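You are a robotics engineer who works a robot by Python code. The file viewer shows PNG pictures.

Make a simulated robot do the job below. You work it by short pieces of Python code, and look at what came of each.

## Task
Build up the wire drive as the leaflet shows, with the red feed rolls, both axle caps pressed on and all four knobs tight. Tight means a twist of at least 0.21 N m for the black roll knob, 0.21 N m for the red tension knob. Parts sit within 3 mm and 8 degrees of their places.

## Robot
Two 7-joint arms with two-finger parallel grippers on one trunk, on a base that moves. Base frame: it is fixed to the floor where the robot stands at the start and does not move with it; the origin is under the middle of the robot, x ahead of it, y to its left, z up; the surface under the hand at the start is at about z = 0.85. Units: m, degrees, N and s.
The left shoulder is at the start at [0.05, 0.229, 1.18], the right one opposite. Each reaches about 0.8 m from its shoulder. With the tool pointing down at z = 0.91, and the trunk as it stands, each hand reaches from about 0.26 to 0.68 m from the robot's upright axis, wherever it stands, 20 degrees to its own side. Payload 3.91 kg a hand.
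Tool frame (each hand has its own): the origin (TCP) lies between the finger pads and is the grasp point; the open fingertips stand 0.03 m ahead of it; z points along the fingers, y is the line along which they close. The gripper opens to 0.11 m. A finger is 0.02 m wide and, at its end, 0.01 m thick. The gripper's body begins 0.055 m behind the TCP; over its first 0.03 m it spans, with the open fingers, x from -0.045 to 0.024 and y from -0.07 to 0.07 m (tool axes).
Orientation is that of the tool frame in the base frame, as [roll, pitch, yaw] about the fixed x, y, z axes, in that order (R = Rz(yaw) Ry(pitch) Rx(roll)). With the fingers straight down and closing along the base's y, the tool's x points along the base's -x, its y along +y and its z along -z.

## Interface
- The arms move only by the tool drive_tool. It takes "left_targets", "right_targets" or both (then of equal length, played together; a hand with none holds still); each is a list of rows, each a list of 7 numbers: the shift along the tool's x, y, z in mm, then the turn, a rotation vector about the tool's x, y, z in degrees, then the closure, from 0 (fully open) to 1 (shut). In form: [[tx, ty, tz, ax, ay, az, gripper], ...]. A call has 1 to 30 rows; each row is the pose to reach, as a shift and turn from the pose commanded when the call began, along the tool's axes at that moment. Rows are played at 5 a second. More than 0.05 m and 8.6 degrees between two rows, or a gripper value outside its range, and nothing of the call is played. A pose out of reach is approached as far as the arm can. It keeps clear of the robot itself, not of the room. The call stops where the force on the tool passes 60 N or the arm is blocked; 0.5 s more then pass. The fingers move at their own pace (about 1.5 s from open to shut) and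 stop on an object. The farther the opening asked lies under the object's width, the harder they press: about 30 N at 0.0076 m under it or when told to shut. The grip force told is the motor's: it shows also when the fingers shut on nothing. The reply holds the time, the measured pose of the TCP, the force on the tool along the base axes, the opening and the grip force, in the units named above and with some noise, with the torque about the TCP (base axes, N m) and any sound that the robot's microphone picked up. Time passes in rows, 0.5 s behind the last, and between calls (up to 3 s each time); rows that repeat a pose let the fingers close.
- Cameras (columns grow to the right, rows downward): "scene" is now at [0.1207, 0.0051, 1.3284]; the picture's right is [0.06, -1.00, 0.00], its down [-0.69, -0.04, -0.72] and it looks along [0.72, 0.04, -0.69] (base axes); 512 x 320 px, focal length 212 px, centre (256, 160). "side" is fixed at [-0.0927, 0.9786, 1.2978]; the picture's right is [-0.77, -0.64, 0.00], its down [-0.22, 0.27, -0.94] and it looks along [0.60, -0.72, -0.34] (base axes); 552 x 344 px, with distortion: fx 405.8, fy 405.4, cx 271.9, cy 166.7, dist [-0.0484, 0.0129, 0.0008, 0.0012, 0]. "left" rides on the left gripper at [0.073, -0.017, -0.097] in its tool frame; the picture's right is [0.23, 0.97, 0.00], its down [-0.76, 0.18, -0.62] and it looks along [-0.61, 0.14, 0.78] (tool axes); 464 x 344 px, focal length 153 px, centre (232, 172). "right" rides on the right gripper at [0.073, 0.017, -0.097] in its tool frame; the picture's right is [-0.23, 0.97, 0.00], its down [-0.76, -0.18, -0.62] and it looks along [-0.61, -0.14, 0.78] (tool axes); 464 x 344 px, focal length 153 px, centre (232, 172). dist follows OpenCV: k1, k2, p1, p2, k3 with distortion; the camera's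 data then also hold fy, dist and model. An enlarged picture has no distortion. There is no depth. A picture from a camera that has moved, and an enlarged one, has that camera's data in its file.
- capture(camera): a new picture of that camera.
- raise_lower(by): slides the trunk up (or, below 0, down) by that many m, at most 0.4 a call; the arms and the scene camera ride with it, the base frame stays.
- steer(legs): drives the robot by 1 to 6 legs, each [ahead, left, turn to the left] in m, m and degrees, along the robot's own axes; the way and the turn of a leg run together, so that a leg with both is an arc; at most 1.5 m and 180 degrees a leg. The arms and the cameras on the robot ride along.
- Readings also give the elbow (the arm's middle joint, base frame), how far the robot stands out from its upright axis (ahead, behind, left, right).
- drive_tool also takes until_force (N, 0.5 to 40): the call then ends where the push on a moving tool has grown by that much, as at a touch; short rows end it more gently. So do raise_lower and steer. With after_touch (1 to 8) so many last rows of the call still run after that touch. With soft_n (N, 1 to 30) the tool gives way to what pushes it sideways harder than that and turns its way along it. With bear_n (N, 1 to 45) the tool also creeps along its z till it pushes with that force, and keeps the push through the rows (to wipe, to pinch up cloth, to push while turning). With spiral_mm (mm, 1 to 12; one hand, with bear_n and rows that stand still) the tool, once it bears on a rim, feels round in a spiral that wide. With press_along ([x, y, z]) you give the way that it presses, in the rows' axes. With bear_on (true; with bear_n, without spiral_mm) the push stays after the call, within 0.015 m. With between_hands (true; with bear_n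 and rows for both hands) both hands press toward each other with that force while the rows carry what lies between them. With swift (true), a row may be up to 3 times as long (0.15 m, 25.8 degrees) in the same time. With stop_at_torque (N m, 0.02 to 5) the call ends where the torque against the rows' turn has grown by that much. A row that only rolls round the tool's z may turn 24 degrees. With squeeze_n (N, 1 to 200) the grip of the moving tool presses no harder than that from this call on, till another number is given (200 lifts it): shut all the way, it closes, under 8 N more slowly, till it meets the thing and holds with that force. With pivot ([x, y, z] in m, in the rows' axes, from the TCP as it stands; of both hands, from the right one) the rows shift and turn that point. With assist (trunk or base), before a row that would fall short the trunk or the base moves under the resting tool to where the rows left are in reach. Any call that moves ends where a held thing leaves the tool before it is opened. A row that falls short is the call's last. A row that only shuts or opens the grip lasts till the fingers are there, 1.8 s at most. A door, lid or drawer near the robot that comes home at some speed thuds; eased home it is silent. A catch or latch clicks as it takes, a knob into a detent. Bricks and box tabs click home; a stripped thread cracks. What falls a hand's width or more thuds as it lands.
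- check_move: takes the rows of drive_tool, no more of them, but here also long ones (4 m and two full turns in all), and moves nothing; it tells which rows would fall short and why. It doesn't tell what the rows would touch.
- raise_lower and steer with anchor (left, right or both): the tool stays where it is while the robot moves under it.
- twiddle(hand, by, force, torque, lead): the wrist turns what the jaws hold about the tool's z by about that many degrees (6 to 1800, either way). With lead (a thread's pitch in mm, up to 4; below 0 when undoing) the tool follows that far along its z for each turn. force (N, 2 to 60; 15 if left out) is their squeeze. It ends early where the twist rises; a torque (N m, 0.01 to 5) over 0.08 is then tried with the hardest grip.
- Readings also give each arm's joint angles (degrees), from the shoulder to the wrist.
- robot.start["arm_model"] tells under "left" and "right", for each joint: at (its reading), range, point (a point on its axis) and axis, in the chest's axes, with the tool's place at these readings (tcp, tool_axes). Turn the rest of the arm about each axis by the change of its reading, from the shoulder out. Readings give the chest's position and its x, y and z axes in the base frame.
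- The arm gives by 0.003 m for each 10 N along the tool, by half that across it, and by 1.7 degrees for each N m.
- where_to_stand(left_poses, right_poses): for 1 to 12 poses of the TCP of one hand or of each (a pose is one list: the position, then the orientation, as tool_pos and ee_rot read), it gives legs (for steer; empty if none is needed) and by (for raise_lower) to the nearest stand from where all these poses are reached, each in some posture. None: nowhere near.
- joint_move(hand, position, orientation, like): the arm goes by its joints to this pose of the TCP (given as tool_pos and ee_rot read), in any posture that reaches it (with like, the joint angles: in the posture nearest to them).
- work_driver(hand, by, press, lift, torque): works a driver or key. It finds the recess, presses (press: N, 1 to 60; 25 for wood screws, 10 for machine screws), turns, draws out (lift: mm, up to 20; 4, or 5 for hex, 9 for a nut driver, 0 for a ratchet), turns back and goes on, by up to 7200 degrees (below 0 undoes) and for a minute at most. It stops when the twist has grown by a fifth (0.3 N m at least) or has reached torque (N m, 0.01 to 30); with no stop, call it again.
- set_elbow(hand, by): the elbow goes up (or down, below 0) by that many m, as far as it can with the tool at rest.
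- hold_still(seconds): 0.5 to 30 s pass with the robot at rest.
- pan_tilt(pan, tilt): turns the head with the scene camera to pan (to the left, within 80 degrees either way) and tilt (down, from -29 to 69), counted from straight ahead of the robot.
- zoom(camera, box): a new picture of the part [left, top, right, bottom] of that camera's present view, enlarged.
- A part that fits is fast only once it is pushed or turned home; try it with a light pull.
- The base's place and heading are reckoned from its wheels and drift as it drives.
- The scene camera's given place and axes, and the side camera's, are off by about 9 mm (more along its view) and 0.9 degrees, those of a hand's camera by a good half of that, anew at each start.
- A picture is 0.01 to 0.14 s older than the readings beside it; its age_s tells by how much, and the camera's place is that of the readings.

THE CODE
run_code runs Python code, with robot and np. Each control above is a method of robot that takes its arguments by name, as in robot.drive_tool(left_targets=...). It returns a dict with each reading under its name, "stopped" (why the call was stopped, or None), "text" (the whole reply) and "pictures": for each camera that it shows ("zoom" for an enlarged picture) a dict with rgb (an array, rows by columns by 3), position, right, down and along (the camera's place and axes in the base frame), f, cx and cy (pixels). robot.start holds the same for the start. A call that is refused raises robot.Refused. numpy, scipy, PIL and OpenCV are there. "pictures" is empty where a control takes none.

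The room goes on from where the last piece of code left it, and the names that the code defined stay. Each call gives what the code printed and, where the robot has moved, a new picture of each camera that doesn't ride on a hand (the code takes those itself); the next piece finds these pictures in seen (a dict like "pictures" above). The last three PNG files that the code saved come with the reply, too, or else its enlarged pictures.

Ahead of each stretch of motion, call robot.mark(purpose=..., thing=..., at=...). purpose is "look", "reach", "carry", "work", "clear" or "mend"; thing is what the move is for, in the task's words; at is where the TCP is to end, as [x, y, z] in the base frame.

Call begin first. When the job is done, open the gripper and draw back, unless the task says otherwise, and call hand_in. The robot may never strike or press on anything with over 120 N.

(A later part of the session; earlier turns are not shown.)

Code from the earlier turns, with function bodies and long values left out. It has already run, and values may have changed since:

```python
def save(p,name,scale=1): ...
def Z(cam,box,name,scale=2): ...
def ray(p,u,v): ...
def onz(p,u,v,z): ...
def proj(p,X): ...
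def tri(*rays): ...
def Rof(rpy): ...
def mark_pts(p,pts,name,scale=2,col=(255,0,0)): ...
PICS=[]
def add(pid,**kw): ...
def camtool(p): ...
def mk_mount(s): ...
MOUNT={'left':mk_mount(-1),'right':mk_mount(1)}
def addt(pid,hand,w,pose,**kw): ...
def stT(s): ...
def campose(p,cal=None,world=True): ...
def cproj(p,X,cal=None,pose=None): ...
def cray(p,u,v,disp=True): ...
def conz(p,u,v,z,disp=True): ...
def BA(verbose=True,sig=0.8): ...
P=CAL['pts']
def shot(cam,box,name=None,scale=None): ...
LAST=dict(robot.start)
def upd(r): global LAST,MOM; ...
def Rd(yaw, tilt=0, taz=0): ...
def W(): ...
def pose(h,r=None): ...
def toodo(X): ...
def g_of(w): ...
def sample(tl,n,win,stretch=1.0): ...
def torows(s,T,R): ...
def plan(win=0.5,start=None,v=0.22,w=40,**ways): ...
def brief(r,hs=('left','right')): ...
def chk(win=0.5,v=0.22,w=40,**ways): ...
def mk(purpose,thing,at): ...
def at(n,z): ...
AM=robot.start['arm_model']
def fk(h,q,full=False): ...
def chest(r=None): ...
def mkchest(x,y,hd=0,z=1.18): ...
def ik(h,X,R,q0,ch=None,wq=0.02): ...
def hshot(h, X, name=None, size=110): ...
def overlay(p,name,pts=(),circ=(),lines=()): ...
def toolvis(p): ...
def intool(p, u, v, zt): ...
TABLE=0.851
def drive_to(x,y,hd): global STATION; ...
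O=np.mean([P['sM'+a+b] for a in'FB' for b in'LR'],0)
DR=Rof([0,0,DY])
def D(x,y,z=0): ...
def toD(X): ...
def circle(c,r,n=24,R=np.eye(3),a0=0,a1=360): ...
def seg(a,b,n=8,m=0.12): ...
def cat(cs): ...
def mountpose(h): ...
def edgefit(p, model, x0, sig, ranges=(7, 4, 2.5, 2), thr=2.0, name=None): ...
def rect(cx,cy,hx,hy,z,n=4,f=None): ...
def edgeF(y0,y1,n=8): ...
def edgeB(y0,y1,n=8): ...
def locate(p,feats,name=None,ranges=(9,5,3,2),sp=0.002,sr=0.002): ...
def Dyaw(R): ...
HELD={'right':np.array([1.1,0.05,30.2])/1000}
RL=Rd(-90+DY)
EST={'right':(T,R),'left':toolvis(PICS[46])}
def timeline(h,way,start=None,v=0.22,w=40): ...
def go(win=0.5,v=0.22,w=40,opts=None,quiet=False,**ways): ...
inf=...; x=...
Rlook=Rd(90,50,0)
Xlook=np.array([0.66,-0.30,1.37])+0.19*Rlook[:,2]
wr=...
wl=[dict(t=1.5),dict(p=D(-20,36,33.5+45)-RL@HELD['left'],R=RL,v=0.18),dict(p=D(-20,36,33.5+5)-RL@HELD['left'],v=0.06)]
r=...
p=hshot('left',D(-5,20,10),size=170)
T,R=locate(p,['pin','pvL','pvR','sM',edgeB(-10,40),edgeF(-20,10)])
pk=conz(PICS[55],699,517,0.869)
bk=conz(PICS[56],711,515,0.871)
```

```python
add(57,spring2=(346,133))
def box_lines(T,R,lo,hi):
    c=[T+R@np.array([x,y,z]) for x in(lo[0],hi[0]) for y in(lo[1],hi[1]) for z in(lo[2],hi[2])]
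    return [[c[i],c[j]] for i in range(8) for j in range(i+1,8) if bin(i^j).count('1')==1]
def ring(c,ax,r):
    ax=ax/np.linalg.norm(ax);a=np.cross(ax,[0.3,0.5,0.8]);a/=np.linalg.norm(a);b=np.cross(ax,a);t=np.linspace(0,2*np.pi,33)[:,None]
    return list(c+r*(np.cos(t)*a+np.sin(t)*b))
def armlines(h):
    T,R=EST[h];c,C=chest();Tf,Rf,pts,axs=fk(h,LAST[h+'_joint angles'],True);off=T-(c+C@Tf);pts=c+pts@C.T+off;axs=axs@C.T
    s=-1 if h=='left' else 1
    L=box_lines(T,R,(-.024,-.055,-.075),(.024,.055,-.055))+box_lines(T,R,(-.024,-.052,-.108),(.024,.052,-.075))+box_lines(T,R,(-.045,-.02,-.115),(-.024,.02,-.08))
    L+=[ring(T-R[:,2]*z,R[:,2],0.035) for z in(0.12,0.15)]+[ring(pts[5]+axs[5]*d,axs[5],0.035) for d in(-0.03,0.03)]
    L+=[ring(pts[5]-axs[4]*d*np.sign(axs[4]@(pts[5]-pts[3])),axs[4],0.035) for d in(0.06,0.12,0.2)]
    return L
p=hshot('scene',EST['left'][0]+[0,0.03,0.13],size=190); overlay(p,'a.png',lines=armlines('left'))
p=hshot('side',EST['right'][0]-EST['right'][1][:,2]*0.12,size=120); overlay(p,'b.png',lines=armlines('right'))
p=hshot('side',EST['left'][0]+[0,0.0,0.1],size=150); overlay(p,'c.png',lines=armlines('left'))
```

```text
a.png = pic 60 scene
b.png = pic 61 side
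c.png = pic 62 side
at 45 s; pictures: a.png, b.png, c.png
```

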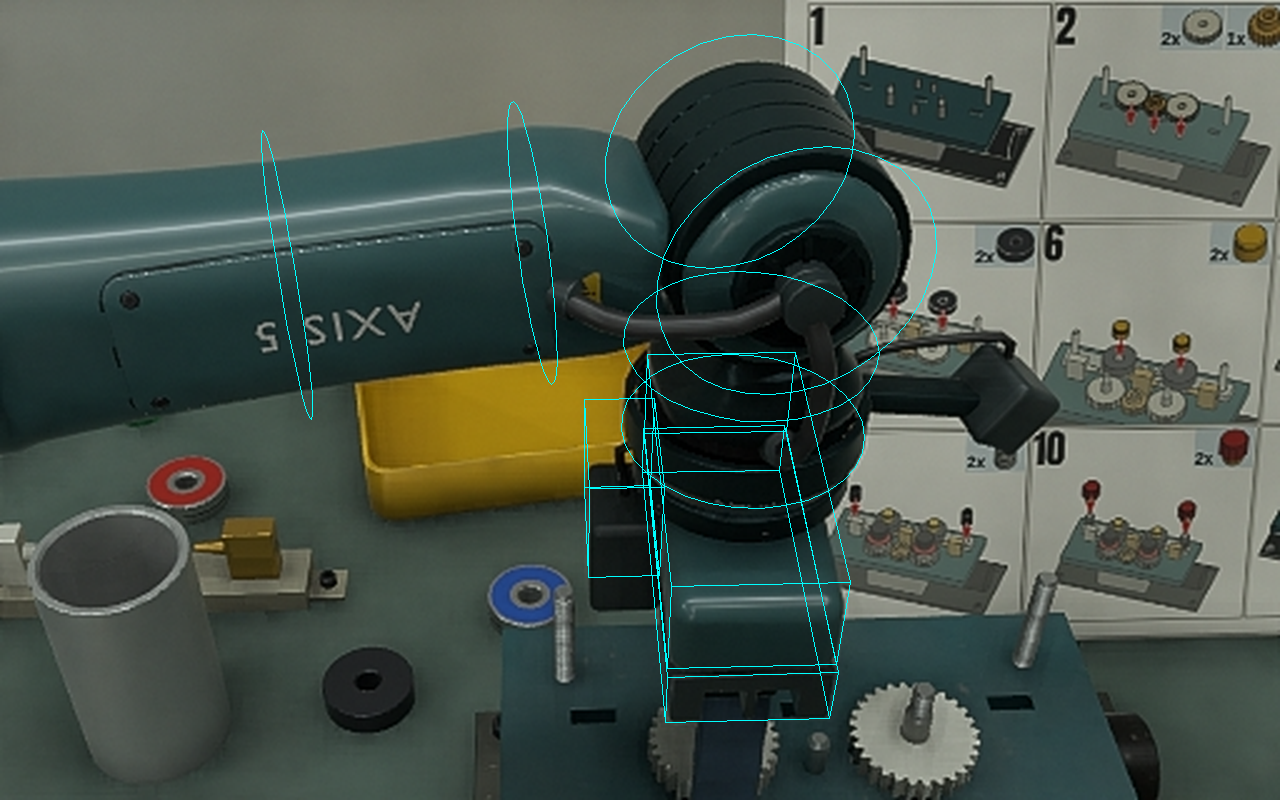

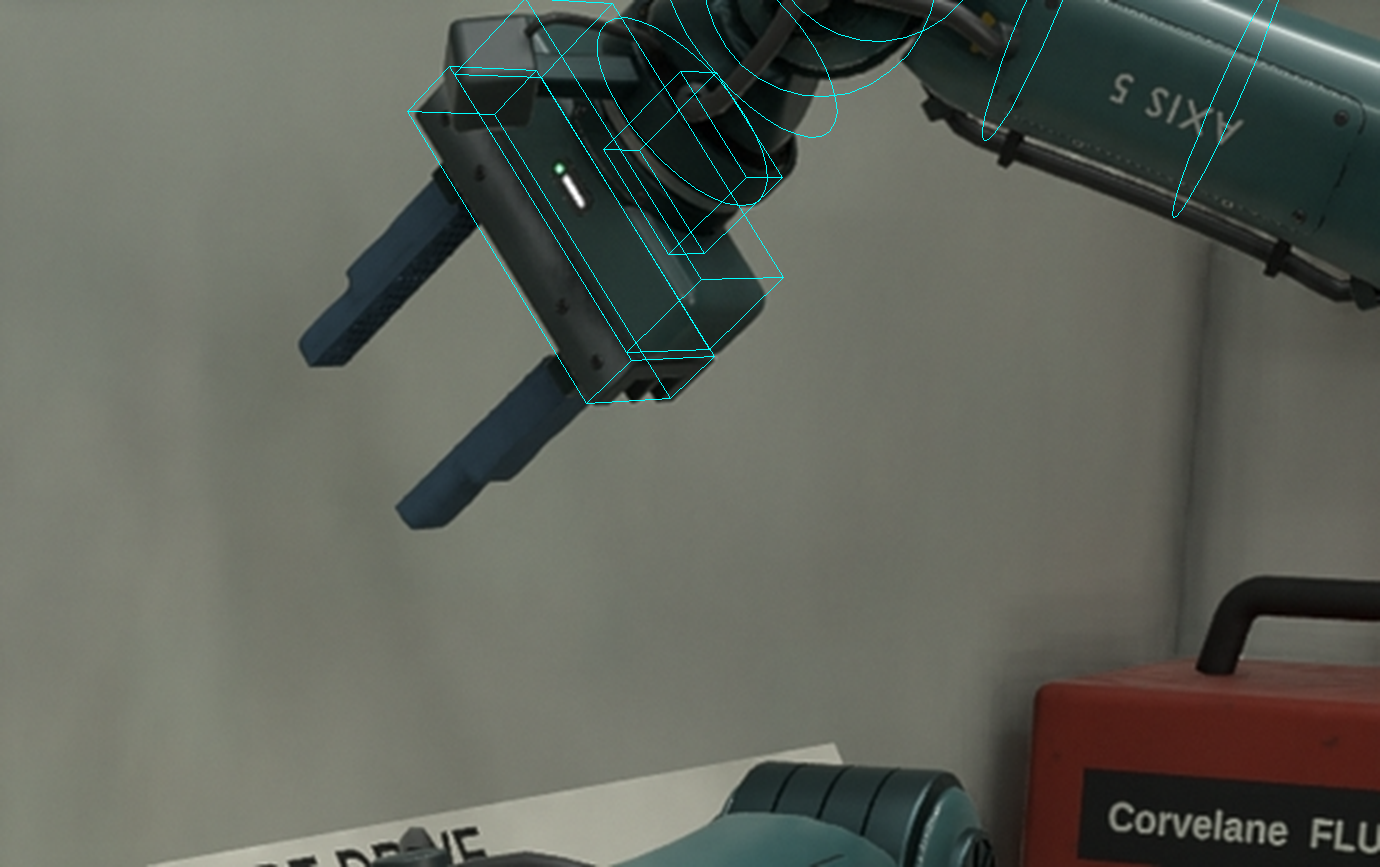

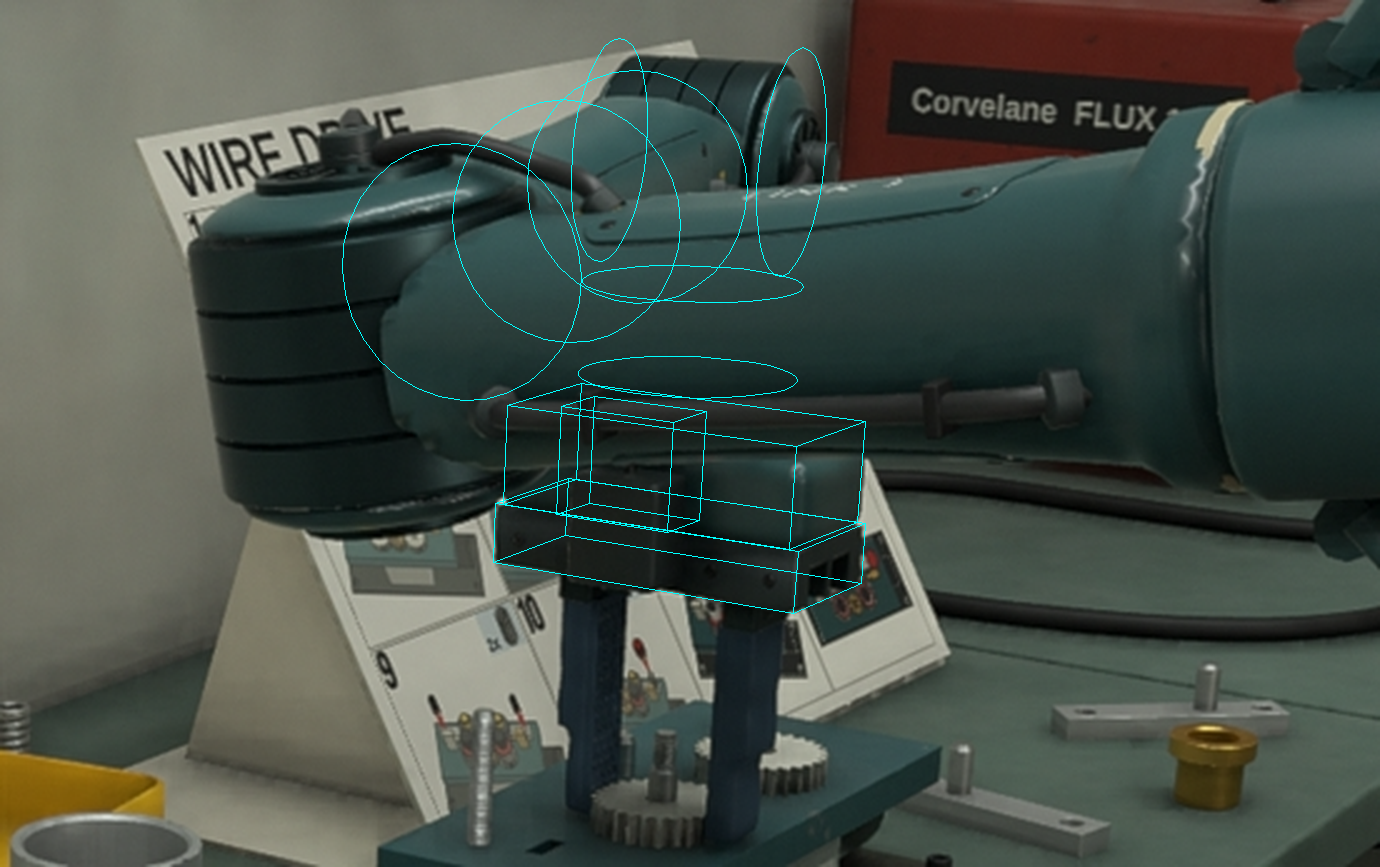

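```python
BR_=Rof([0,0,2.29])
def toB(X): return np.asarray(X)@BR_
def frB(X): return np.asarray(X)@BR_.T
o,d=cray(PICS[26],476,502); ob,db=toB(o),toB(d); print('strut top',ob+db*(-0.2134-ob[1])/db[1])
o,d=cray(PICS[32],1044,366); ob,db=toB(o),toB(d); print('strut pt',ob+db*(-0.2134-ob[1])/db[1], toB(conz(PICS[32],699,632,0.854)))
print('TL',toB(tri(cray(PICS[58],122,88),cray(PICS[26],341,182))[0]),'TR',toB(tri(cray(PICS[58],871,90),cray(PICS[26],890,85))[0]),'BR',toB(conz(PICS[58],795,606,0.855)),'BL',toB(conz(PICS[45],645,296,0.855)))
print('edge',toB(conz(PICS[19],100,415,.851)),toB(conz(PICS[19],1200,443,.851)),'end',toB(conz(PICS[28],1252,706,.851)),'legs',toB(conz(PICS[19],403,716,0)),toB(conz(PICS[19],1010,730,0)),'shelf',toB([0.459,-0.488,0.25]))
print('welder',toB(conz(PICS[58],1078,352,0.865)))
PK=toB(pk);BK=toB(bk);SP2=toB(P['spring2']);print(PK,BK,SP2)
UW=0.8895; LW0,LW1=-0.5546,-0.1343
def sd_box(Q,lo,hi):
    lo=np.array(lo);hi=np.array(hi);q=np.abs(Q-(lo+hi)/2)-(hi-lo)/2
    return np.linalg.norm(np.maximum(q,0),axis=-1)+np.minimum(q.max(-1),0)
ea=np.array([0.5,0,np.sqrt(.75)]);en=np.array([np.sqrt(.75),0,-0.5]);LTOP=np.array([0.7585,0,1.1148])
def sd_tri(Q,w):
    V=np.array([[0.61,0.851],[0.7875,0.851],[0.700,1.005]]);q=Q[:,[0,2]];ds=[];ins=[]
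    for i in range(3):
        a,b=V[i],V[(i+1)%3];e=b-a;t=np.clip((q-a)@e/(e@e),0,1);ds.append(np.linalg.norm(q-a-t[:,None]*e,axis=1));ins.append(e[0]*(q[:,1]-a[1])-e[1]*(q[:,0]-a[0])>0)
    d2=np.min(ds,0)*np.where(np.all(ins,0),-1,1);dw=np.abs(Q[:,1]-w)-0.002
    return np.hypot(np.maximum(d2,0),np.maximum(dw,0))+np.minimum(np.maximum(d2,dw),0)
def env(Q):
    r=Q-LTOP; L=np.c_[r@ea,Q[:,1],r@en]
    return dict(wall=UW-Q[:,0],board=sd_box(L,(-0.3,LW0,0),(0,LW1,0.004)),strut=np.minimum(sd_tri(Q,-0.2134),sd_tri(Q,-0.4756)))
def boxpts(lo,hi,step=0.008):
    ax=[np.linspace(a,b,max(2,int(np.ceil((b-a)/step))+1)) for a,b in zip(lo,hi)];G=np.stack(np.meshgrid(*ax,indexing='ij'),-1).reshape(-1,3)
    on=(np.isclose(G,lo)|np.isclose(G,hi)).sum(1); return G[on>=2]
def handpts(h,wd):
    s=-1 if h=='left' else 1; a=np.linspace(0,2*np.pi,20,endpoint=False)
    B=[boxpts((-.024,-.055,-.075),(.024,.055,-.055)),boxpts((-.024,-.053,-.103),(.024,.053,-.075)),boxpts((-.045,-.016,-.10),(-.024,.016,-.058))]
    B+=[np.c_[.035*np.cos(a),.035*np.sin(a),0*a+z] for z in(-.105,-.115,-.125,-.135)]
    Rm,tm=MOUNT[h]; B.append(tm+boxpts((-.014,-.014,-.028),(.014,.014,0.002))@Rm.T); B.append(boxpts((.03,s*.012-.006,-.132),(.07,s*.012+.006,-.112)))
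    for sg in(-1,1):
        B.append(boxpts((-.01,wd/2,.008),(.01,wd/2+.011,.03))*[1,sg,1]); B.append(boxpts((-.01,wd/2,-.055),(.01,wd/2+.015,.008))*[1,sg,1])
    return np.vstack(B)
HP={}
def armclear(h,q,ch,wd,detail=False):
    c,C=ch;T,R,pts,axs=fk(h,q,True);T=c+C@T;R=C@R;pts=c+pts@C.T;axs=axs@C.T
    key=(h,round(wd,3)); 
    if key not in HP: HP[key]=handpts(h,wd)
    Q1=T+HP[key]@R.T; fa=pts[3]-pts[5];L=np.linalg.norm(fa);fa/=L; s=np.arange(0,L,0.008); ua=pts[1]-pts[3]; s2=np.linspace(0,1,14)
    Q2=np.vstack([pts[5]+s[:,None]*fa,pts[5]+np.array([-.012,.012])[:,None]*axs[5],T-np.array([.15,.17])[:,None]*R[:,2],pts[3]+s2[:,None]*ua])
    r2=np.concatenate([np.interp(s,[0,.14,.2,L],[.031,.031,.039,.05]),[.033,.033,.028,.028],0*s2+.052])
    Q=toB(np.vstack([Q1,Q2]));rr=np.concatenate([np.zeros(len(Q1)),r2]);E=env(Q)
    if detail: return {k+n:round(float((v-rr)[sl].min()*1000),1) for k,v in E.items() for n,sl in(('H',slice(0,len(Q1))),('A',slice(len(Q1),None)))},float(Q1[:,2].min())
    return np.concatenate([v-rr for v in E.values()]),T,R,Q1
from scipy.optimize import minimize
def softmin(v,k=0.002): m=v.min(); return m-k*np.log(np.exp(-(v-m)/k).sum())*0.3
def search(h,target,rb,x0,wd=0.042,zc=0.0065,smax=0.0,zmax=1.28):
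    rg=np.array(AM[h]['range']);Xt=frB([target[0],target[1],TABLE+zc])
    def parts(x):
        c=frB([x[0]/100,x[1]/100,x[3]/100]);ch=(c,Rof([0,0,x[2]*10]));return armclear(h,x[4:]*10,ch,wd),ch
    def f(x):
        (v,T,R,Q1),ch=parts(x);l=R.T@(Xt-T)
        pen=max(abs(l[0])-0.004,0)**2+max(abs(l[1])-smax,0)**2+max(abs(l[2]-0.023)-0.003,0)**2+(0.05*R[2,1])**2+max(TABLE+0.001-Q1[:,2].min(),0)**2
        return -softmin(v)*1000+pen*1e6*2
    b=[(-10,(0.3926-rb)*100),((-0.582+rb)*100,20),(-12,12),(95,zmax*100)]+[((a+4)/10,(c-4)/10) for a,c in rg]; b[7]=(2.0,b[7][1])
    s=minimize(f,x0,method='SLSQP',bounds=b,options=dict(maxiter=150,eps=1e-4))
    (v,T,R,Q1),ch=parts(s.x); return s.fun,s.x,T,R,ch
import time;t0=time.time()
def seed(h,bx,by,hd,z,R,X,q0):
    ch=(frB([bx,by,z]),Rof([0,0,hd]));q,e=ik(h,X-0.023*R[:,2],R,q0,ch);return np.r_[bx*100,by*100,hd/10,z*100,q/10]
Xt=frB([PK[0],PK[1],TABLE+0.0065])
for rb in(0.30,0.26,0.22):
    for nm,h,hd,z,R,q0 in(('topR','right',60,1.28,Rd(182),[100,60,-10,55,0,40,-60]),('topL','left',-60,1.28,Rd(182),[100,60,-10,55,0,40,-60]),('sideR','right',45,1.05,Rd(75,62,75),[80,70,-80,50,-30,80,0])):
        x0=seed(h,0.3926-rb,-0.582+rb,hd,z,R,Xt,q0);fv,x,T,R,ch=search(h,PK,rb,x0)
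        print(rb,nm,round(fv,1),x[:4].round(1),(x[4:]*10).round(0),'z',toB(R[:,2]).round(2),'x',toB(R[:,0]).round(2),armclear(h,x[4:]*10,ch,0.042,True)[0],round(time.time()-t0))
```

```text
strut top [ 0.7476 -0.2134  0.9836]
strut pt [ 0.7582 -0.2134  0.955 ] [ 0.7912 -0.2184  0.854 ]
TL [ 0.7593 -0.1356  1.1156] TR [ 0.7545 -0.5542  1.1155] BR [ 0.607  -0.5559  0.855 ] BL [ 0.6241 -0.1361  0.855 ]
edge [0.3923 0.3428 0.851 ] [ 0.3924 -0.361   0.851 ] end [ 0.3922 -0.583   0.851 ] legs [0.4343 0.3134 0.    ] [ 0.4362 -0.5283  0.    ] shelf [ 0.4391 -0.506   0.25  ]
welder [ 0.8603 -0.952   0.865 ]
[ 0.8542 -0.3852  0.869 ] [ 0.8485 -0.5423  0.871 ] [ 0.8497 -0.1773  0.874 ]
0.3 topR 11.6 [  9.3 -25.7   6.6 128. ] [  42.   84.  -92.   45.  -52.   55. -168.] z [-0.03  0.   -1.  ] x [-1.    0.02  0.03] {'wallH': -9.9, 'wallA': -2.7, 'boardH': 48.2, 'boardA': -9.9, 'strutH': 77.0, 'strutA': 133.5} 1
0.3 topL 14.8 [  9.3 -21.   -7.7 128. ] [  58.   72. -103.   32.  -55.   62. -150.] z [-0.04  0.   -1.  ] x [-1.    0.03  0.04] {'wallH': -13.1, 'wallA': -10.8, 'boardH': 50.2, 'boardA': -13.2, 'strutH': 72.0, 'strutA': 145.0} 3
0.3 sideR 2.9 [  9.  -28.    4.4 105.5] [ 62.  89. -82.  64. -10.  50. -93.] z [ 0.31  0.85 -0.43] x [0.15 0.4  0.9 ] {'wallH': 1.8, 'wallA': 61.2, 'boardH': 92.8, 'boardA': 2.5, 'strutH': 1.0, 'strutA': 49.1} 3
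0.26 topR 7.1 [ 13.2 -32.1   6.3 128. ] [  39.   85.  -78.   66.  -76.   53. -144.] z [ 0.01 -0.   -1.  ] x [-1.   -0.   -0.01] {'wallH': -5.2, 'wallA': 0.6, 'boardH': 45.6, 'boardA': -5.2, 'strutH': 77.2, 'strutA': 125.5} 3
0.26 topL 3.3 [ 13.3 -13.6  -9.3 127.8] [  50.   93. -105.   59.  -56.   44. -125.] z [ 0.08  0.01 -1.  ] x [-0.99 -0.11 -0.08] {'wallH': -2.0, 'wallA': 12.7, 'boardH': 44.3, 'boardA': -2.0, 'strutH': 51.3, 'strutA': 129.6} 4
0.26 sideR 1.9 [ 12.6 -31.9   4.3 106. ] [ 74.  90. -93.  78. -15.  40. -88.] z [ 0.3   0.84 -0.45] x [0.15 0.42 0.89] {'wallH': 2.1, 'wallA': 59.2, 'boardH': 92.7, 'boardA': 19.3, 'strutH': 2.3, 'strutA': 50.9} 4
0.22 topR 0.5 [ 17.3 -36.2   5.9 128. ] [  95.   81. -138.   81.  -86.   45. -124.] z [ 0.08  0.   -1.  ] x [-1.   -0.01 -0.08] {'wallH': 1.1, 'wallA': 13.9, 'boardH': 41.2, 'boardA': 1.1, 'strutH': 77.1, 'strutA': 126.7} 5
0.22 topL 1.5 [ 17.3 -25.4  -6.9 127.9] [  26.   82.  -57.   77.  -95.   57. -114.] z [ 0.07 -0.   -1.  ] x [-1.   -0.   -0.07] {'wallH': 0.1, 'wallA': 10.1, 'boardH': 42.0, 'boardA': 0.1, 'strutH': 58.9, 'strutA': 131.2} 6
0.22 sideR 2.0 [ 16.  -35.4   4.1 106.9] [  81.   89. -101.   89.  -23.   30.  -80.] z [ 0.3   0.83 -0.47] x [0.16 0.44 0.88] {'wallH': 2.0, 'wallA': 59.4, 'boardH': 91.7, 'boardA': 30.1, 'strutH': 3.1, 'strutA': 50.6} 6
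at 45 s; pictures: none, as the robot has not moved
```

```python
def sd_tri(Q,w):
    V=np.array([[0.61,0.851],[0.790,0.851],[0.727,1.055]]);q=Q[:,[0,2]];ds=[];ins=[]
    for i in range(3):
        a,b=V[i],V[(i+1)%3];e=b-a;t=np.clip((q-a)@e/(e@e),0,1);ds.append(np.linalg.norm(q-a-t[:,None]*e,axis=1));ins.append(e[0]*(q[:,1]-a[1])-e[1]*(q[:,0]-a[0])>0)
    d2=np.min(ds,0)*np.where(np.all(ins,0),-1,1);dw=np.abs(Q[:,1]-w)-0.002
    return np.hypot(np.maximum(d2,0),np.maximum(dw,0))+np.minimum(np.maximum(d2,dw),0)
def search(h,target,rb,x0,wd=0.042,zc=0.0065,smax=0.0,zmax=1.28,zfloor=0.001,zt=(0.020,0.026),lx=0.004,fixbase=None):
    rg=np.array(AM[h]['range']);Xt=frB([target[0],target[1],TABLE+zc])
    def parts(x):
        c=frB([x[0]/100,x[1]/100,x[3]/100]);ch=(c,Rof([0,0,x[2]*10]));return armclear(h,x[4:]*10,ch,wd),ch
    def f(x):
        (v,T,R,Q1),ch=parts(x);l=R.T@(Xt-T)
        pen=max(abs(l[0])-lx,0)**2+max(abs(l[1])-smax,0)**2+max(l[2]-zt[1],zt[0]-l[2],0)**2+(0.05*R[2,1])**2+max(TABLE+zfloor-Q1[:,2].min(),0)**2
        return -softmin(v)*1000+pen*1e6*2
    b=[(-10,(0.3926-rb)*100),((-0.582+rb)*100,20),(-12,12),(95,zmax*100)]+[((a+4)/10,(c-4)/10) for a,c in rg]
    if fixbase is not None: b[:4]=[(v-1e-3,v+1e-3) if v is not None else bb for v,bb in zip(fixbase,b[:4])]
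    s=minimize(f,np.clip(x0,[k[0] for k in b],[k[1] for k in b]),method='SLSQP',bounds=b,options=dict(maxiter=250,eps=1e-4))
    (v,T,R,Q1),ch=parts(s.x); return s.fun,s.x,T,R,ch
def show(tag,h,res,wd,target):
    fv,x,T,R,ch=res; print(tag,round(fv,1),x[:4].round(1),(x[4:]*10).round(0),'z',toB(R[:,2]).round(2),'x',toB(R[:,0]).round(2),'l',(R.T@(frB([target[0],target[1],TABLE+.01])-T)*1000).round(0),list(armclear(h,x[4:]*10,ch,wd,True)[0].values()))
for rb in(0.30,0.27,0.24):
    for nm,h,hd,z,R,q0,kw in(('topL hub','left',-70,1.28,Rd(200),[60,70,-90,55,-50,40,-140],dict(wd=0.07,zc=0.016,smax=0.023,zfloor=0.012,zt=(0.02,0.028),lx=0.005)),
        ('sideR off','right',45,1.05,Rd(88,50,88),[70,80,-85,65,-10,50,-90],dict(wd=0.08,zc=0.007,smax=0.022)),
        ('sideR hub off','right',45,1.05,Rd(88,50,88),[70,80,-85,65,-10,50,-90],dict(wd=0.07,zc=0.015,smax=0.023,zfloor=0.011,zt=(0.02,0.027),lx=0.007))):
        x0=seed(h,0.3926-rb,-0.582+rb,hd,z,R,Xt,q0);show(f'{rb} {nm}',h,search(h,PK,rb,x0,**kw),kw['wd'],PK)
    x0=seed('right',0.3926-rb,-0.582+rb,45,1.1,Rd(50,45,50),frB(BK),[70,80,-85,65,-10,50,-90]);show(f'{rb} knob','right',search('right',BK,rb,x0,wd=0.044,zc=0.013),0.044,BK)
```

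```text
0.3 topL hub 5.4 [  9.3 -27.4  -7.  128. ] [  61.   79. -100.   51.  -68.   57. -132.] z [-0.  0. -1.] x [-0.99 -0.17 -0.  ] l [ -4. -22.  34.] [-3.8, 2.9, 39.5, -3.8, 58.1, 100.6]
0.3 sideR off 3.0 [  9.3 -27.6   3.1 104.9] [ 75.  60. -85.  40. -21.  73. -94.] z [ 0.1   0.91 -0.41] x [0.04 0.4  0.91] l [-2. 22. 25.] [3.7, 43.3, 93.8, 1.7, -0.5, 52.3]
0.3 sideR hub off 0.6 [  9.3 -28.1   3.4 104. ] [ 74.  68. -78.  50. -33.  69. -84.] z [ 0.11  0.86 -0.49] x [0.06 0.49 0.87] l [-11.  21.  30.] [8.0, 46.7, 83.1, 1.0, 0.7, 49.1]
0.3 knob -19.7 [  8.1 -20.6   1.6 120.8] [  59.   54.  -90.   44.   18.   18. -111.] z [ 0.84  0.34 -0.42] x [0.39 0.16 0.91] l [-5.  0. 28.] [20.7, 160.3, 36.7, 26.0, 37.2, 96.6]
0.27 topL hub -1.8 [ 12.3 -25.9  -7.4 128. ] [  57.   88.  -98.   66.  -72.   53. -103.] z [ 0.  0. -1.] x [-0.88 -0.47 -0.  ] l [ -5. -23.  34.] [3.6, 9.1, 45.2, 3.6, 38.0, 106.3]
0.27 sideR off 1.1 [ 11.9 -31.    3.6 107.2] [ 75.  70. -83.  61. -40.  64. -80.] z [ 0.05  0.78 -0.63] x [0.04 0.63 0.78] l [-2. 22. 24.] [2.4, 32.4, 86.7, 2.1, 2.1, 51.6]
0.27 sideR hub off -2.2 [ 12.3 -31.2   3.6 106.5] [ 74.  73. -80.  64. -42.  64. -77.] z [ 0.05  0.78 -0.62] x [0.04 0.62 0.78] l [-11.  21.  30.] [4.1, 31.5, 82.4, 4.3, 4.1, 54.3]
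0.27 knob -21.9 [  8.2 -23.8   1.7 118.8] [  57.   57.  -84.   55.   22.    9. -118.] z [ 0.85  0.33 -0.4 ] x [0.37 0.15 0.92] l [-1.  0. 27.] [22.7, 164.1, 37.1, 22.7, 37.0, 95.3]
0.24 topL hub -6.2 [ 15.3 -22.1  -8.2 128. ] [  48.   94.  -93.   76.  -75.   45. -148.] z [ 0.05 -0.03 -1.  ] x [-0.88  0.47 -0.06] l [-5. 23. 34.] [7.7, 18.3, 28.0, 7.7, 40.5, 85.2]
0.24 sideR off 0.4 [ 14.  -33.1   3.9 106.4] [ 73.  80. -81.  74. -43.  59. -73.] z [ 0.04  0.76 -0.65] x [0.04 0.65 0.76] l [-2. 22. 24.] [2.8, 30.8, 85.3, 11.7, 2.8, 51.0]
0.24 sideR hub off -2.5 [ 14.9 -32.9   3.4 108.3] [ 73.  71. -78.  72. -51.  61. -69.] z [ 0.03  0.73 -0.69] x [0.02 0.69 0.73] l [-11.  23.  31.] [5.4, 27.6, 78.6, 5.4, 7.0, 54.3]
0.24 knob -18.4 [ 10.1 -29.2   4.3 110.8] [ 20. 109. -62.  88. -17.  10. -55.] z [ 0.64  0.34 -0.7 ] x [0.61 0.32 0.72] l [ 1.  0. 28.] [19.2, 127.1, 41.5, 19.2, 41.2, 96.1]
at 45 s; pictures: none, as the robot has not moved
```

```python
TRY=np.array([0.7855,-0.017]);ta=np.radians(9.3);TRR=np.array([[np.cos(ta),-np.sin(ta),0],[np.sin(ta),np.cos(ta),0],[0,0,1]])
OB=toB(O)
def env(Q):
    r=Q-LTOP; L=np.c_[r@ea,Q[:,1],r@en]
    return dict(wall=UW-Q[:,0],board=sd_box(L,(-0.3,LW0,0),(0,LW1,0.004)),strut=np.minimum(sd_tri(Q,-0.2134),sd_tri(Q,-0.4756)),
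      rest=np.minimum.reduce([sd_box((Q-[*TRY,0])@TRR,(-.071,-.081,.8),(.071,.081,.882)),sd_box(Q-OB,(-.055,-.145,-.1),(.05,.115,.012)),sd_box(Q-OB,(-.03,-.095,-.1),(.025,.095,.047)),
         sd_box(Q,(.55,.10,.8),(.605,.157,.951)),sd_box(Q,(.55,-1.2,.8),(.89,-.93,1.17)),sd_box(Q,(0.0,-.85,.8),(.42,-.66,.915))]))
print(toB(P['tube']),OB,toB(P['l1s']),toB(P['l1p']),toB(P['l2s']),toB(P['l2p']),toB(P['bush']))
print('torch fixture',toB(tri(cray(PICS[14],1136,587),cray(PICS[24],875,497))[0]),toB(conz(PICS[24],836,548,.851)))
PT=75  # tilt of the tool at the pick of the lever
ld=np.array([np.sin(np.radians(90-PT)),0,np.cos(np.radians(90-PT))]); ln=np.array([ld[2],0,-ld[0]])   # lever axis and its top normal, tool frame
LG=np.array([-0.01,0,0.03])-ln*0.001    # lever's underside at the fingertip
LTIP=LG+ld*0.077
def sweep_search(base,w_,x0=None,utip=0.854,ztip=0.853):
    h='right';rg=np.array(AM[h]['range']);ch=(frB([base[0],base[1],base[3]]),Rof([0,0,base[2]]));Xt=frB([utip,w_,ztip])
    def f(x):
        v,T,R,Q1=armclear(h,x*10,ch,0.02);e=T+R@LTIP-Xt;n=toB(R@ln)
        return -softmin(v)*1000+2e6*(e@e)+2e3*(max(abs(n[0])-0.05,0)**2+max(abs(n[2])-0.15,0)**2)
    if x0 is None:
        R=Rd(92,10,0);x0=ik(h,Xt-R@LTIP,R,[100,50,-60,55,-40,50,-60],ch)[0]/10
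    s=minimize(f,x0,method='SLSQP',bounds=[((a+4)/10,(c-4)/10) for a,c in rg],options=dict(maxiter=250,eps=1e-4))
    v,T,R,Q1=armclear(h,s.x*10,ch,0.02);print(base,w_,round(s.fun,1),(s.x*10).round(0),'z',toB(R[:,2]).round(2),'x',toB(R[:,0]).round(2),list(armclear(h,s.x*10,ch,0.02,True)[0].values()));return s.x
for hd in(25,35,45,55):
    for w_ in(-0.365,-0.48,-0.66): sweep_search((0.095,-0.27,hd,1.275),w_)
for hd in(35,45):
  for z in(1.275,1.18):
    fb=[9.5,-27,hd/10,z*100]
    x0=seed('right',.095,-.27,hd,z,Rd(45,50,45),frB(BK),[60,80,-85,65,-10,30,-90]);show(f'knob','right',search('right',BK,.27,x0,wd=0.044,zc=0.013,fixbase=fb),0.044,BK)
    for w_ in(-0.47,-0.50,-0.53):
        tg=[0.84,w_];show(f'pin{w_}','right',search('right',tg,.27,x0,wd=0.036,zc=0.015,zfloor=0.0105,fixbase=fb,lx=0.008),0.036,tg)
```

```text
[0.5769 0.1283 0.9502] [ 0.5261 -0.1271  0.9126] [ 0.458  -0.3378  0.8611] [ 0.5336 -0.3518  0.8611] [ 0.5143 -0.4864  0.8611] [ 0.4572 -0.5377  0.8611] [ 0.4375 -0.4258  0.8779]
torch fixture [ 0.368  -0.6362  0.9188] [ 0.3956 -0.6351  0.851 ]
(0.095, -0.27, 25, 1.275) -0.365 -7.1 [  81.   25. -105.   29.  -88.   68.  -61.] z [ 0.17 -0.1  -0.98] x [-0.    0.99 -0.1 ] [8.8, 47.4, 29.1, 8.8, 95.5, 117.0, 218.8, 269.9]
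(0.095, -0.27, 25, 1.275) -0.48 -7.5 [  81.   40. -106.   39.  -88.   65.  -66.] z [ 0.17 -0.11 -0.98] x [ 0.    0.99 -0.11] [9.1, 49.1, 28.9, 9.1, 27.1, 68.5, 273.9, 303.4]
(0.095, -0.27, 25, 1.275) -0.66 -9.9 [  74.   42.  -93.    6.  -80.   65. -104.] z [ 0.19 -0.09 -0.98] x [ 0.    1.   -0.09] [11.6, 55.2, 66.2, 49.8, 114.4, 142.0, 231.1, 243.9]
(0.095, -0.27, 35, 1.275) -0.365 -7.8 [  80.   48. -100.   52.  -97.   68.  -49.] z [ 0.18 -0.11 -0.98] x [ 0.    0.99 -0.11] [9.4, 46.6, 28.6, 9.4, 96.1, 110.8, 217.9, 275.0]
(0.095, -0.27, 35, 1.275) -0.48 -8.4 [  82.   61. -106.   56.  -92.   63.  -59.] z [ 0.18 -0.1  -0.98] x [-0.    0.99 -0.11] [10.0, 49.3, 28.0, 10.0, 26.2, 67.2, 273.8, 310.6]
(0.095, -0.27, 35, 1.275) -0.66 -39.5 [  73.   82. -101.   61.  -91.   45.  -70.] z [ 0.36 -0.11 -0.93] x [ 0.08  0.99 -0.08] [41.2, 100.7, 41.2, 41.2, 89.9, 132.0, 232.7, 237.5]
(0.095, -0.27, 45, 1.275) -0.365 -7.6 [  74.   66.  -92.   65. -101.   69.  -45.] z [ 0.17 -0.12 -0.98] x [-0.    0.99 -0.12] [9.2, 45.5, 28.9, 9.2, 97.3, 109.2, 217.8, 274.8]
(0.095, -0.27, 45, 1.275) -0.48 -8.3 [ 72.  79. -95.  66. -95.  63. -57.] z [ 0.18 -0.1  -0.98] x [ 0.    0.99 -0.11] [9.9, 48.7, 28.1, 9.9, 26.3, 67.4, 273.8, 312.3]
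(0.095, -0.27, 45, 1.275) -0.66 -39.2 [  71.   96. -107.   64.  -82.   39.  -74.] z [ 0.36 -0.1  -0.93] x [ 0.06  0.99 -0.08] [40.7, 99.6, 40.7, 42.3, 90.0, 133.9, 232.0, 245.8]
(0.095, -0.27, 55, 1.275) -0.365 -7.7 [ 64.  83. -86.  73. -99.  65. -44.] z [ 0.17 -0.1  -0.98] x [ 0.    0.99 -0.11] [9.2, 45.3, 28.8, 9.2, 95.7, 113.2, 218.3, 275.5]
(0.095, -0.27, 55, 1.275) -0.48 -8.4 [ 52.  94. -83.  71. -88.  56. -58.] z [ 0.18 -0.1  -0.98] x [-0.    0.99 -0.11] [9.9, 48.9, 28.1, 9.9, 26.3, 67.3, 273.8, 321.3]
(0.095, -0.27, 55, 1.275) -0.66 -34.3 [ -22.  106.  -68.   61.   17.   25. -135.] z [ 0.34 -0.08 -0.94] x [ 0.03  1.   -0.07] [36.9, 93.2, 43.0, 52.5, 95.0, 148.8, 228.4, 242.0]
knob -12.0 [  9.5 -27.    3.5 127.5] [  37.   68.  -75.   39.   -3.   38. -101.] z [ 0.55  0.54 -0.64] x [0.45 0.45 0.77] l [ 0.  0. 28.] [12.6, 111.0, 65.4, 70.8, 54.4, 133.7, 267.9, 206.6]
pin-0.47 -13.2 [  9.5 -27.    3.5 127.5] [  50.   55.  -81.   21.  -17.   61. -104.] z [ 0.29  0.7  -0.66] x [0.26 0.6  0.75] l [-12.  -0.  29.] [14.4, 71.1, 67.9, 16.3, 14.4, 89.4, 291.7, 224.9]
pin-0.5 -17.1 [  9.5 -27.    3.5 127.5] [ 50.  67. -89.  43.  -8.  40. -97.] z [ 0.43  0.59 -0.68] x [0.4  0.55 0.73] l [-11.   0.  30.] [17.6, 95.0, 53.2, 36.7, 23.5, 96.0, 300.4, 231.4]
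pin-0.53 -17.7 [  9.5 -27.    3.5 127.5] [ 46.  71. -84.  46. -14.  35. -89.] z [ 0.48  0.51 -0.71] x [0.49 0.52 0.7 ] l [-11.   0.  30.] [18.2, 102.8, 53.4, 47.1, 42.7, 111.5, 288.9, 230.2]
knob -19.7 [  9.5 -27.    3.5 118. ] [ 53.  88. -89.  77. -16.   4. -70.] z [ 0.73  0.33 -0.59] x [0.54 0.25 0.8 ] l [-0.  0. 28.] [20.5, 143.5, 37.8, 20.5, 38.1, 95.8, 290.1, 179.3]
pin-0.47 -16.3 [  9.5 -27.    3.5 118. ] [  48.   66.  -75.   33.   -3.   66. -110.] z [ 0.33  0.86 -0.4 ] x [0.14 0.37 0.92] l [-13.  -0.  25.] [17.5, 77.4, 76.4, 50.5, 17.5, 111.5, 298.5, 146.9]
pin-0.5 -17.8 [  9.5 -27.    3.5 118. ] [ 62.  81. -92.  63. -18.  34. -84.] z [ 0.49  0.6  -0.63] x [0.4  0.49 0.78] l [-11.   0.  29.] [18.5, 104.9, 50.2, 38.8, 22.6, 97.2, 298.7, 186.3]
pin-0.53 -23.2 [  9.5 -27.    3.5 118. ] [ 38.  88. -73.  77.  -3.   9. -86.] z [ 0.71  0.41 -0.57] x [0.49 0.29 0.82] l [-11.   0.  29.] [23.9, 143.1, 32.2, 25.2, 30.1, 94.9, 295.3, 179.7]
knob -19.6 [  9.5 -27.    4.5 127.5] [ -14.   83.  -40.   65.   70.   19. -150.] z [ 0.74  0.34 -0.59] x [0.53 0.25 0.81] l [-0.  0. 28.] [20.4, 144.0, 38.1, 20.5, 38.4, 96.9, 289.4, 225.4]
pin-0.47 -16.6 [  9.5 -27.    4.5 127.5] [  29.   66.  -72.   23.    9.   65. -117.] z [ 0.34  0.78 -0.53] x [0.21 0.48 0.85] l [-12.   0.  29.] [17.8, 79.9, 69.1, 27.0, 17.8, 100.2, 295.2, 226.5]
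pin-0.5 -19.5 [  9.5 -27.    4.5 127.5] [  20.   67.  -80.   27.   42.   65. -129.] z [ 0.54  0.76 -0.36] x [0.21 0.29 0.93] l [-13.   0.  28.] [20.2, 115.0, 60.9, 55.5, 25.1, 126.3, 287.2, 199.9]
pin-0.53 -22.5 [  9.5 -27.    4.5 127.5] [  13.   75.  -78.   45.   60.   52. -140.] z [ 0.69  0.62 -0.37] x [0.27 0.25 0.93] l [-11.   0.  28.] [23.0, 141.6, 52.8, 69.4, 44.2, 132.0, 274.2, 202.9]
knob -19.8 [  9.5 -27.    4.5 118. ] [  54.  100.  -98.   80.   21.    7. -100.] z [ 0.69  0.31 -0.66] x [0.6  0.27 0.75] l [ 1.  0. 28.] [20.7, 136.0, 38.0, 21.2, 37.8, 92.2, 292.0, 215.5]
pin-0.47 -16.3 [  9.5 -27.    4.5 118. ] [  38.   83.  -86.   46.   20.   62. -119.] z [ 0.35  0.83 -0.44] x [0.17 0.41 0.9 ] l [-13.  -0.  27.] [17.8, 80.8, 72.4, 47.5, 17.5, 107.6, 298.9, 197.7]
pin-0.5 -17.1 [  9.5 -27.    4.5 118. ] [  62.   94. -101.   64.   -5.   39.  -94.] z [ 0.43  0.61 -0.67] x [0.39 0.55 0.74] l [-11.   0.  30.] [17.7, 94.2, 54.7, 42.4, 25.0, 98.6, 301.5, 220.1]
pin-0.53 -19.6 [  9.5 -27.    4.5 118. ] [  48.   98.  -95.   70.   20.   29. -109.] z [ 0.58  0.53 -0.61] x [0.45 0.41 0.79] l [-11.   0.  29.] [20.1, 121.2, 50.3, 54.1, 42.9, 115.6, 284.9, 219.4]
at 45 s; pictures: none, as the robot has not moved
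```

```python
for hd in(35,45):
  for z in(1.275,1.18):
    fb=[9.5,-27,hd/10,z*100]
    for az in(-40,):
        x0=seed('right',.095,-.27,hd,z,Rd(az,50,az),frB(SP2),[80,10,-85,50,-90,80,60]);show(f'spring R','right',search('right',SP2,.27,x0,wd=0.032,zc=0.014,fixbase=fb),0.032,SP2)
for fb in([8.5,-5,-3,118],[8.5,-10,-3,118],[8.5,-20,-2,118],[8.5,-20,-1,115]):
    x0=seed('left',fb[0]/100,fb[1]/100,fb[2]*10,fb[3]/100,Rd(-35,50,-35),frB(SP2),[80,40,-85,50,-60,50,-30]);show(f'spring L','left',search('left',SP2,.27,x0,wd=0.032,zc=0.014,fixbase=fb),0.032,SP2)
lv=P['l1p']-P['l1s'];LA=np.degrees(np.arctan2(lv[1],lv[0]));lv/=np.linalg.norm(lv);print(LA)
for n in('l1c1','l1c2'): print((P[n]-P['l1s'])@lv)
PT=65;Rp=Rd(LA,PT,LA)
tipc=P['l1s']+lv*0.006; tipc[2]=TABLE+0.0012      # the fingers' lowest corner
Xp=tipc-Rp@np.array([-0.01,0,0.03]);print(Xp)
for q0 in([20,50,-60,120,0,60,-60],[20,50,-60,120,-60,60,60],[40,60,-100,120,90,-60,0]):
    q,e=ik('right',Xp,Rp,q0);c,C=chest();print(q.round(0),round(e,2),c+C@fk('right',q,True)[2][3])
wr=[dict(p=[0.66,-0.30,1.22],R=Rd(65,48,0)),dict(p=[0.50,-0.31,1.02],R=Rd(15,58,-4),w=0.036),dict(p=Xp+[-0.005,0,0.04],R=Rp),dict(p=Xp,v=0.06)]
chk(right=wr);
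```

```text
spring R 7.0 [  9.5 -27.    3.5 127.5] [  61.   -2. -107.    6. -149.   55.  107.] z [ 0.79 -0.33 -0.52] x [ 0.48 -0.2   0.86] l [-0.  0. 28.] [23.1, 152.4, 36.2, -6.1, 8.0, 60.7, 1.8, 46.7]
spring R -5.9 [  9.5 -27.    3.5 118. ] [  74.   -3. -114.    6. -125.   71.   99.] z [ 0.62 -0.5  -0.6 ] x [ 0.47 -0.38  0.8 ] l [-7. -0. 28.] [14.0, 119.8, 46.2, 6.8, 25.1, 70.7, 6.8, 59.2]
spring R -8.1 [  9.5 -27.    4.5 127.5] [  65.    7. -116.    6. -120.   66.  107.] z [ 0.6  -0.5  -0.63] x [ 0.48 -0.4   0.78] l [-7. -0. 29.] [13.5, 115.5, 47.3, 9.1, 26.0, 75.6, 9.1, 68.5]
spring R 0.8 [  9.5 -27.    4.5 118. ] [  80.   21. -119.   40. -126.   84.  120.] z [ 0.62 -0.57 -0.54] x [ 0.4  -0.36  0.84] l [-7. -0. 28.] [13.6, 120.0, 50.6, 0.1, 30.6, 53.7, 0.1, 52.6]
spring L -12.5 [  8.5  -5.   -3.  118. ] [  62.   39.  -72.   63. -135.   36.   34.] z [ 0.61 -0.44 -0.66] x [ 0.53 -0.38  0.75] l [-6. -0. 27.] [13.5, 116.5, 45.9, 13.5, 21.7, 82.0, 13.5, 58.8]
spring L -12.5 [  8.5 -10.   -3.  118. ] [  59.   47.  -70.   70. -132.   34.   31.] z [ 0.61 -0.44 -0.66] x [ 0.53 -0.39  0.75] l [-6. -0. 27.] [13.5, 116.3, 45.8, 13.5, 22.0, 82.4, 13.5, 61.5]
spring L -13.2 [  8.5 -20.   -2.  118. ] [  70.   44.  -86.   63. -102.   28.    5.] z [ 0.56 -0.45 -0.69] x [ 0.54 -0.43  0.72] l [-5. -0. 29.] [14.1, 109.4, 47.0, 14.2, 24.8, 85.0, 14.1, 78.6]
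spring L -15.1 [  8.5 -20.   -1.  115. ] [  82.   22. -102.   40.  -69.   38.  -22.] z [ 0.45 -0.43 -0.78] x [ 0.56 -0.54  0.63] l [ 2. -0. 29.] [15.9, 93.5, 52.8, 15.9, 28.5, 86.6, 18.2, 89.3]
-8.22697084056156
-0.010971769328280612
-0.01069479768004272
[ 0.4543 -0.3168  0.8739]
[  3.  68. -53. 133. -31. -65. -84.] 0.02 [ 0.1358 -0.5361  1.0486]
[ -24.  -19.   18.  133. -163.   44.  -28.] 0.07 [ 0.0214 -0.1562  0.8991]
[  55.   71. -111.  133.  -29.  -74.  -67.] 0.02 [ 0.2091 -0.5422  1.1033]
19 rows: right hand would fall short: row 12, 13, 14, 15, 16, 17, 18, 19 (row 12: joint 4, 5 at its end (1 is at the shoulder); short by 0.042 m and 8.0 degrees; another posture of the arm reaches the last pose; with assist the robot looks for a place from which the rows are in reach)
at 45 s; pictures: scene, side
```

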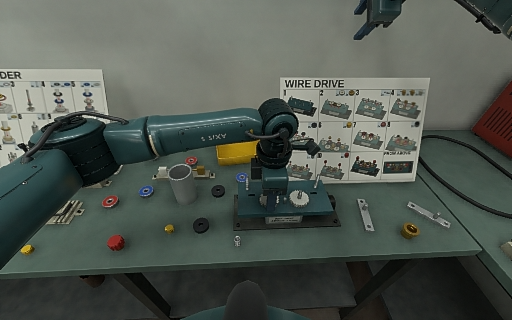

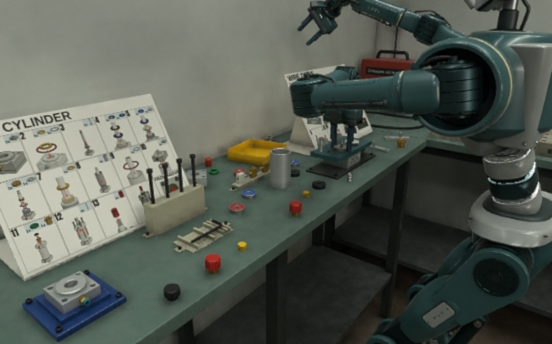

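```python
def follow(h,way,q0=None,ch=None,start=None,wd=None,every=2,win=0.5,v=0.22,w=40):
    q=np.array(q0 if q0 is not None else LAST[h+'_joint angles'],float);ch=ch or chest()
    rows,S=plan(win,{h:start} if start else None,v,w,**{h:way})
    for i,(X,R,g) in enumerate(S[h]):
        q,e=ik(h,X,R,q,ch)
        if i%every==every-1 or i==len(S[h])-1:
            d,zm=armclear(h,q,ch,round(0.11*(1-g),3) if wd is None else wd,True);k=min(d,key=d.get)
            print(i+1,(toB(X)*1000).round(0),q.round(0),'err',round(e,1),'elb',(toB(ch[0]+ch[1]@fk(h,q,True)[2][3])*1000).round(0),k,d[k],'zmin',round(zm,4))
    return q,S[h][-1][:2]
wr=[dict(p=[0.63,-0.30,1.19],R=Rd(70,22,0)),dict(p=[0.47,-0.31,1.02],R=Rd(35,22,-4),w=0.036),dict(p=Xp+[-0.005,0,0.04],R=Rp),dict(p=Xp,v=0.06)]
follow('right',wr);chk(right=wr);
```

```text
2 [ 761. -331. 1237.] [ 109.   32.  -86.   57. -104.   70.  -60.] err 0.0 elb [ 362. -418. 1267.] boardH 74.4 zmin 1.1891
4 [ 680. -327. 1211.] [111.  40. -87.  74. -98.  84. -44.] err 0.0 elb [ 334. -456. 1266.] boardH 93.6 zmin 1.1645
6 [ 604. -325. 1174.] [110.  49. -87.  90. -91.  91. -27.] err 0.0 elb [ 302. -491. 1253.] boardH 116.5 zmin 1.1316
8 [ 543. -327. 1111.] [106.  60. -88. 110. -95.  88.  -5.] err 0.0 elb [ 261. -526. 1223.] restH 138.3 zmin 1.0707
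10 [ 483. -328. 1047.] [  99.   70.  -90.  126. -102.   83.   15.] err 0.0 elb [ 218. -549. 1196.] restH 93.0 zmin 1.0089
12 [ 454. -329. 1004.] [  92.   78.  -93.  137. -116.   75.   33.] err 0.0 elb [ 178. -561. 1178.] restH 57.4 zmin 0.9662
14 [ 448. -331.  975.] [  83.   83.  -98.  143. -141.   65.   54.] err 0.1 elb [ 152. -566. 1167.] restH 39.7 zmin 0.9401
16 [ 443. -333.  947.] [ -15.   39.    2.  143. -163.   73.   22.] err 9.8 elb [  57. -452.  940.] restH 36.7 zmin 0.9146
18 [ 438. -334.  919.] [ -19.  -22.   22.  141. -163.   59.  -32.] err 4.9 elb [  43. -145.  896.] restH 37.6 zmin 0.8948
20 [ 439. -335.  894.] [ -22.  -22.   20.  137. -163.   49.  -31.] err 0.2 elb [  26. -143.  901.] restH 35.5 zmin 0.872
22 [ 441. -335.  875.] [ -23.  -22.   20.  134. -162.   45.  -32.] err 0.0 elb [  22. -145.  902.] restH 34.6 zmin 0.8534
23 [ 441. -335.  874.] [ -23.  -22.   20.  133. -161.   45.  -32.] err 0.0 elb [  22. -145.  902.] restH 34.5 zmin 0.8522
23 rows: right hand would fall short: row 16, 17, 18, 19, 20, 21, 22, 23 (row 16: joint 4 at its end (1 is at the shoulder); short by 0.013 m and 7.0 degrees; another posture of the arm reaches the last pose; with assist the robot looks for a place from which the rows are in reach)
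at 45 s; pictures: scene, side
```

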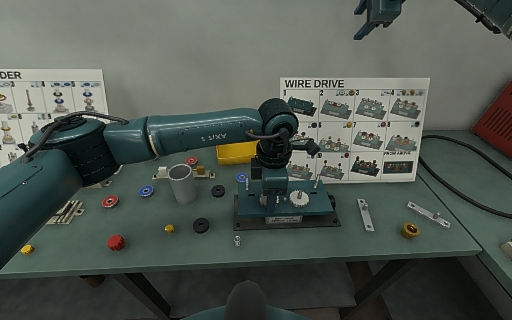

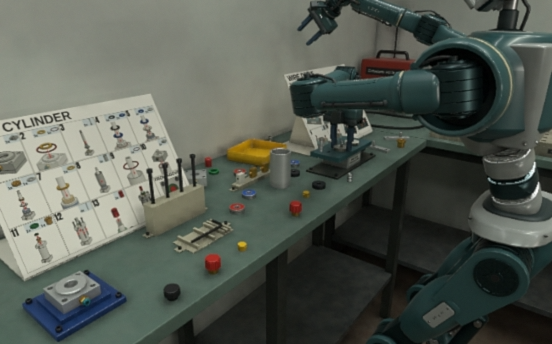

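```python
c,C=chest(); chU=(np.array([c[0],c[1],1.277]),C); dz=1.277-c[2]; print(c,dz,LAST['trunk travel left (down, up)'])
stU=(EST['right'][0]+[0,0,dz],EST['right'][1])
wr=[dict(p=[0.63,-0.30,1.19],R=Rd(65,25,0)),dict(p=[0.48,-0.31,1.0],R=Rd(25,32,-4),w=0.036),dict(p=Xp+[-0.003,0,0.04],R=Rp),dict(p=Xp,v=0.06)]
q1,e1=follow('right',wr,ch=chU,start=stU,every=3)
chS=(frB([0.095,-0.27,1.277]),Rof([0,0,35]))
for nm,ch in(('main',chU),('S2',chS)):
  for q0 in([20,50,-60,120,0,60,-60],[40,60,-90,120,-140,60,60],[20,60,-60,120,30,-60,-100],[-20,60,-40,120,30,-60,-100]):
    q,e=ik('right',Xp,Rp,q0,ch);print(nm,q.round(0),round(e,2),toB(ch[0]+ch[1]@fk('right',q,True)[2][3]))
```

```text
[ 0.0749 -0.0237  1.1767] 0.10029999999999983 [-0.397, 0.106]
3 [ 736. -330. 1297.] [ 106.   37.  -87.   68. -106.   71.  -49.] err 0.0 elb [ 350. -444. 1349.] wallH 104.5 zmin 1.2483
6 [ 638. -326. 1208.] [ 102.   50.  -89.   92. -101.   79.  -25.] err 0.0 elb [ 309. -493. 1323.] boardH 111.8 zmin 1.1632
9 [ 553. -327. 1108.] [  92.   64.  -93.  116. -113.   72.    7.] err 0.0 elb [ 251. -535. 1282.] boardH 133.2 zmin 1.0663
12 [ 475. -329. 1008.] [  76.   73.  -99.  131. -141.   64.   45.] err 0.0 elb [ 202. -554. 1247.] restH 57.9 zmin 0.9701
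15 [ 453. -332.  957.] [ -17.   -5.   18.  131. -163.   66.  -30.] err 16.4 elb [  41. -231.  975.] restH 38.9 zmin 0.9251
18 [ 439. -334.  913.] [ -24.  -22.   22.  123. -153.   36.  -42.] err 0.0 elb [  17. -144. 1004.] restH 34.9 zmin 0.8901
21 [ 441. -335.  878.] [ -25.  -19.   21.  115. -148.   27.  -44.] err 0.0 elb [  10. -160. 1000.] restH 34.6 zmin 0.8563
23 [ 441. -335.  874.] [ -24.  -18.   20.  115. -148.   27.  -44.] err 0.0 elb [  10. -162.  999.] restH 34.5 zmin 0.8522
main [-11.  52. -43. 115. -46. -52. -82.] 0.02 [ 0.0746 -0.4935  1.0776]
main [ -28.   -8.   13.  115. -163.   22.  -20.] 0.04 [-0.0115 -0.2118  0.9953]
main [  7.  60. -66. 115. -44. -61. -71.] 0.02 [ 0.1265 -0.5175  1.1068]
main [-14.  50. -38. 115. -46. -49. -85.] 0.02 [ 0.0625 -0.4849  1.0704]
S2 [-37.  10. -28. 118. -76. -71. -89.] 0.02 [ 0.1414 -0.5656  1.0213]
S2 [  66.   22. -145.  119. -158.  114.  171.] 42.18 [ 0.5362 -0.3829  1.1433]
S2 [   4.   39.  -78.  118.  -46. -114.  -66.] 0.01 [ 0.3754 -0.5765  1.025 ]
S2 [ -14.   33.  -57.  118.  -58. -101.  -76.] 0.01 [ 0.2975 -0.5968  1.014 ]
at 45 s; pictures: none, as the robot has not moved
```

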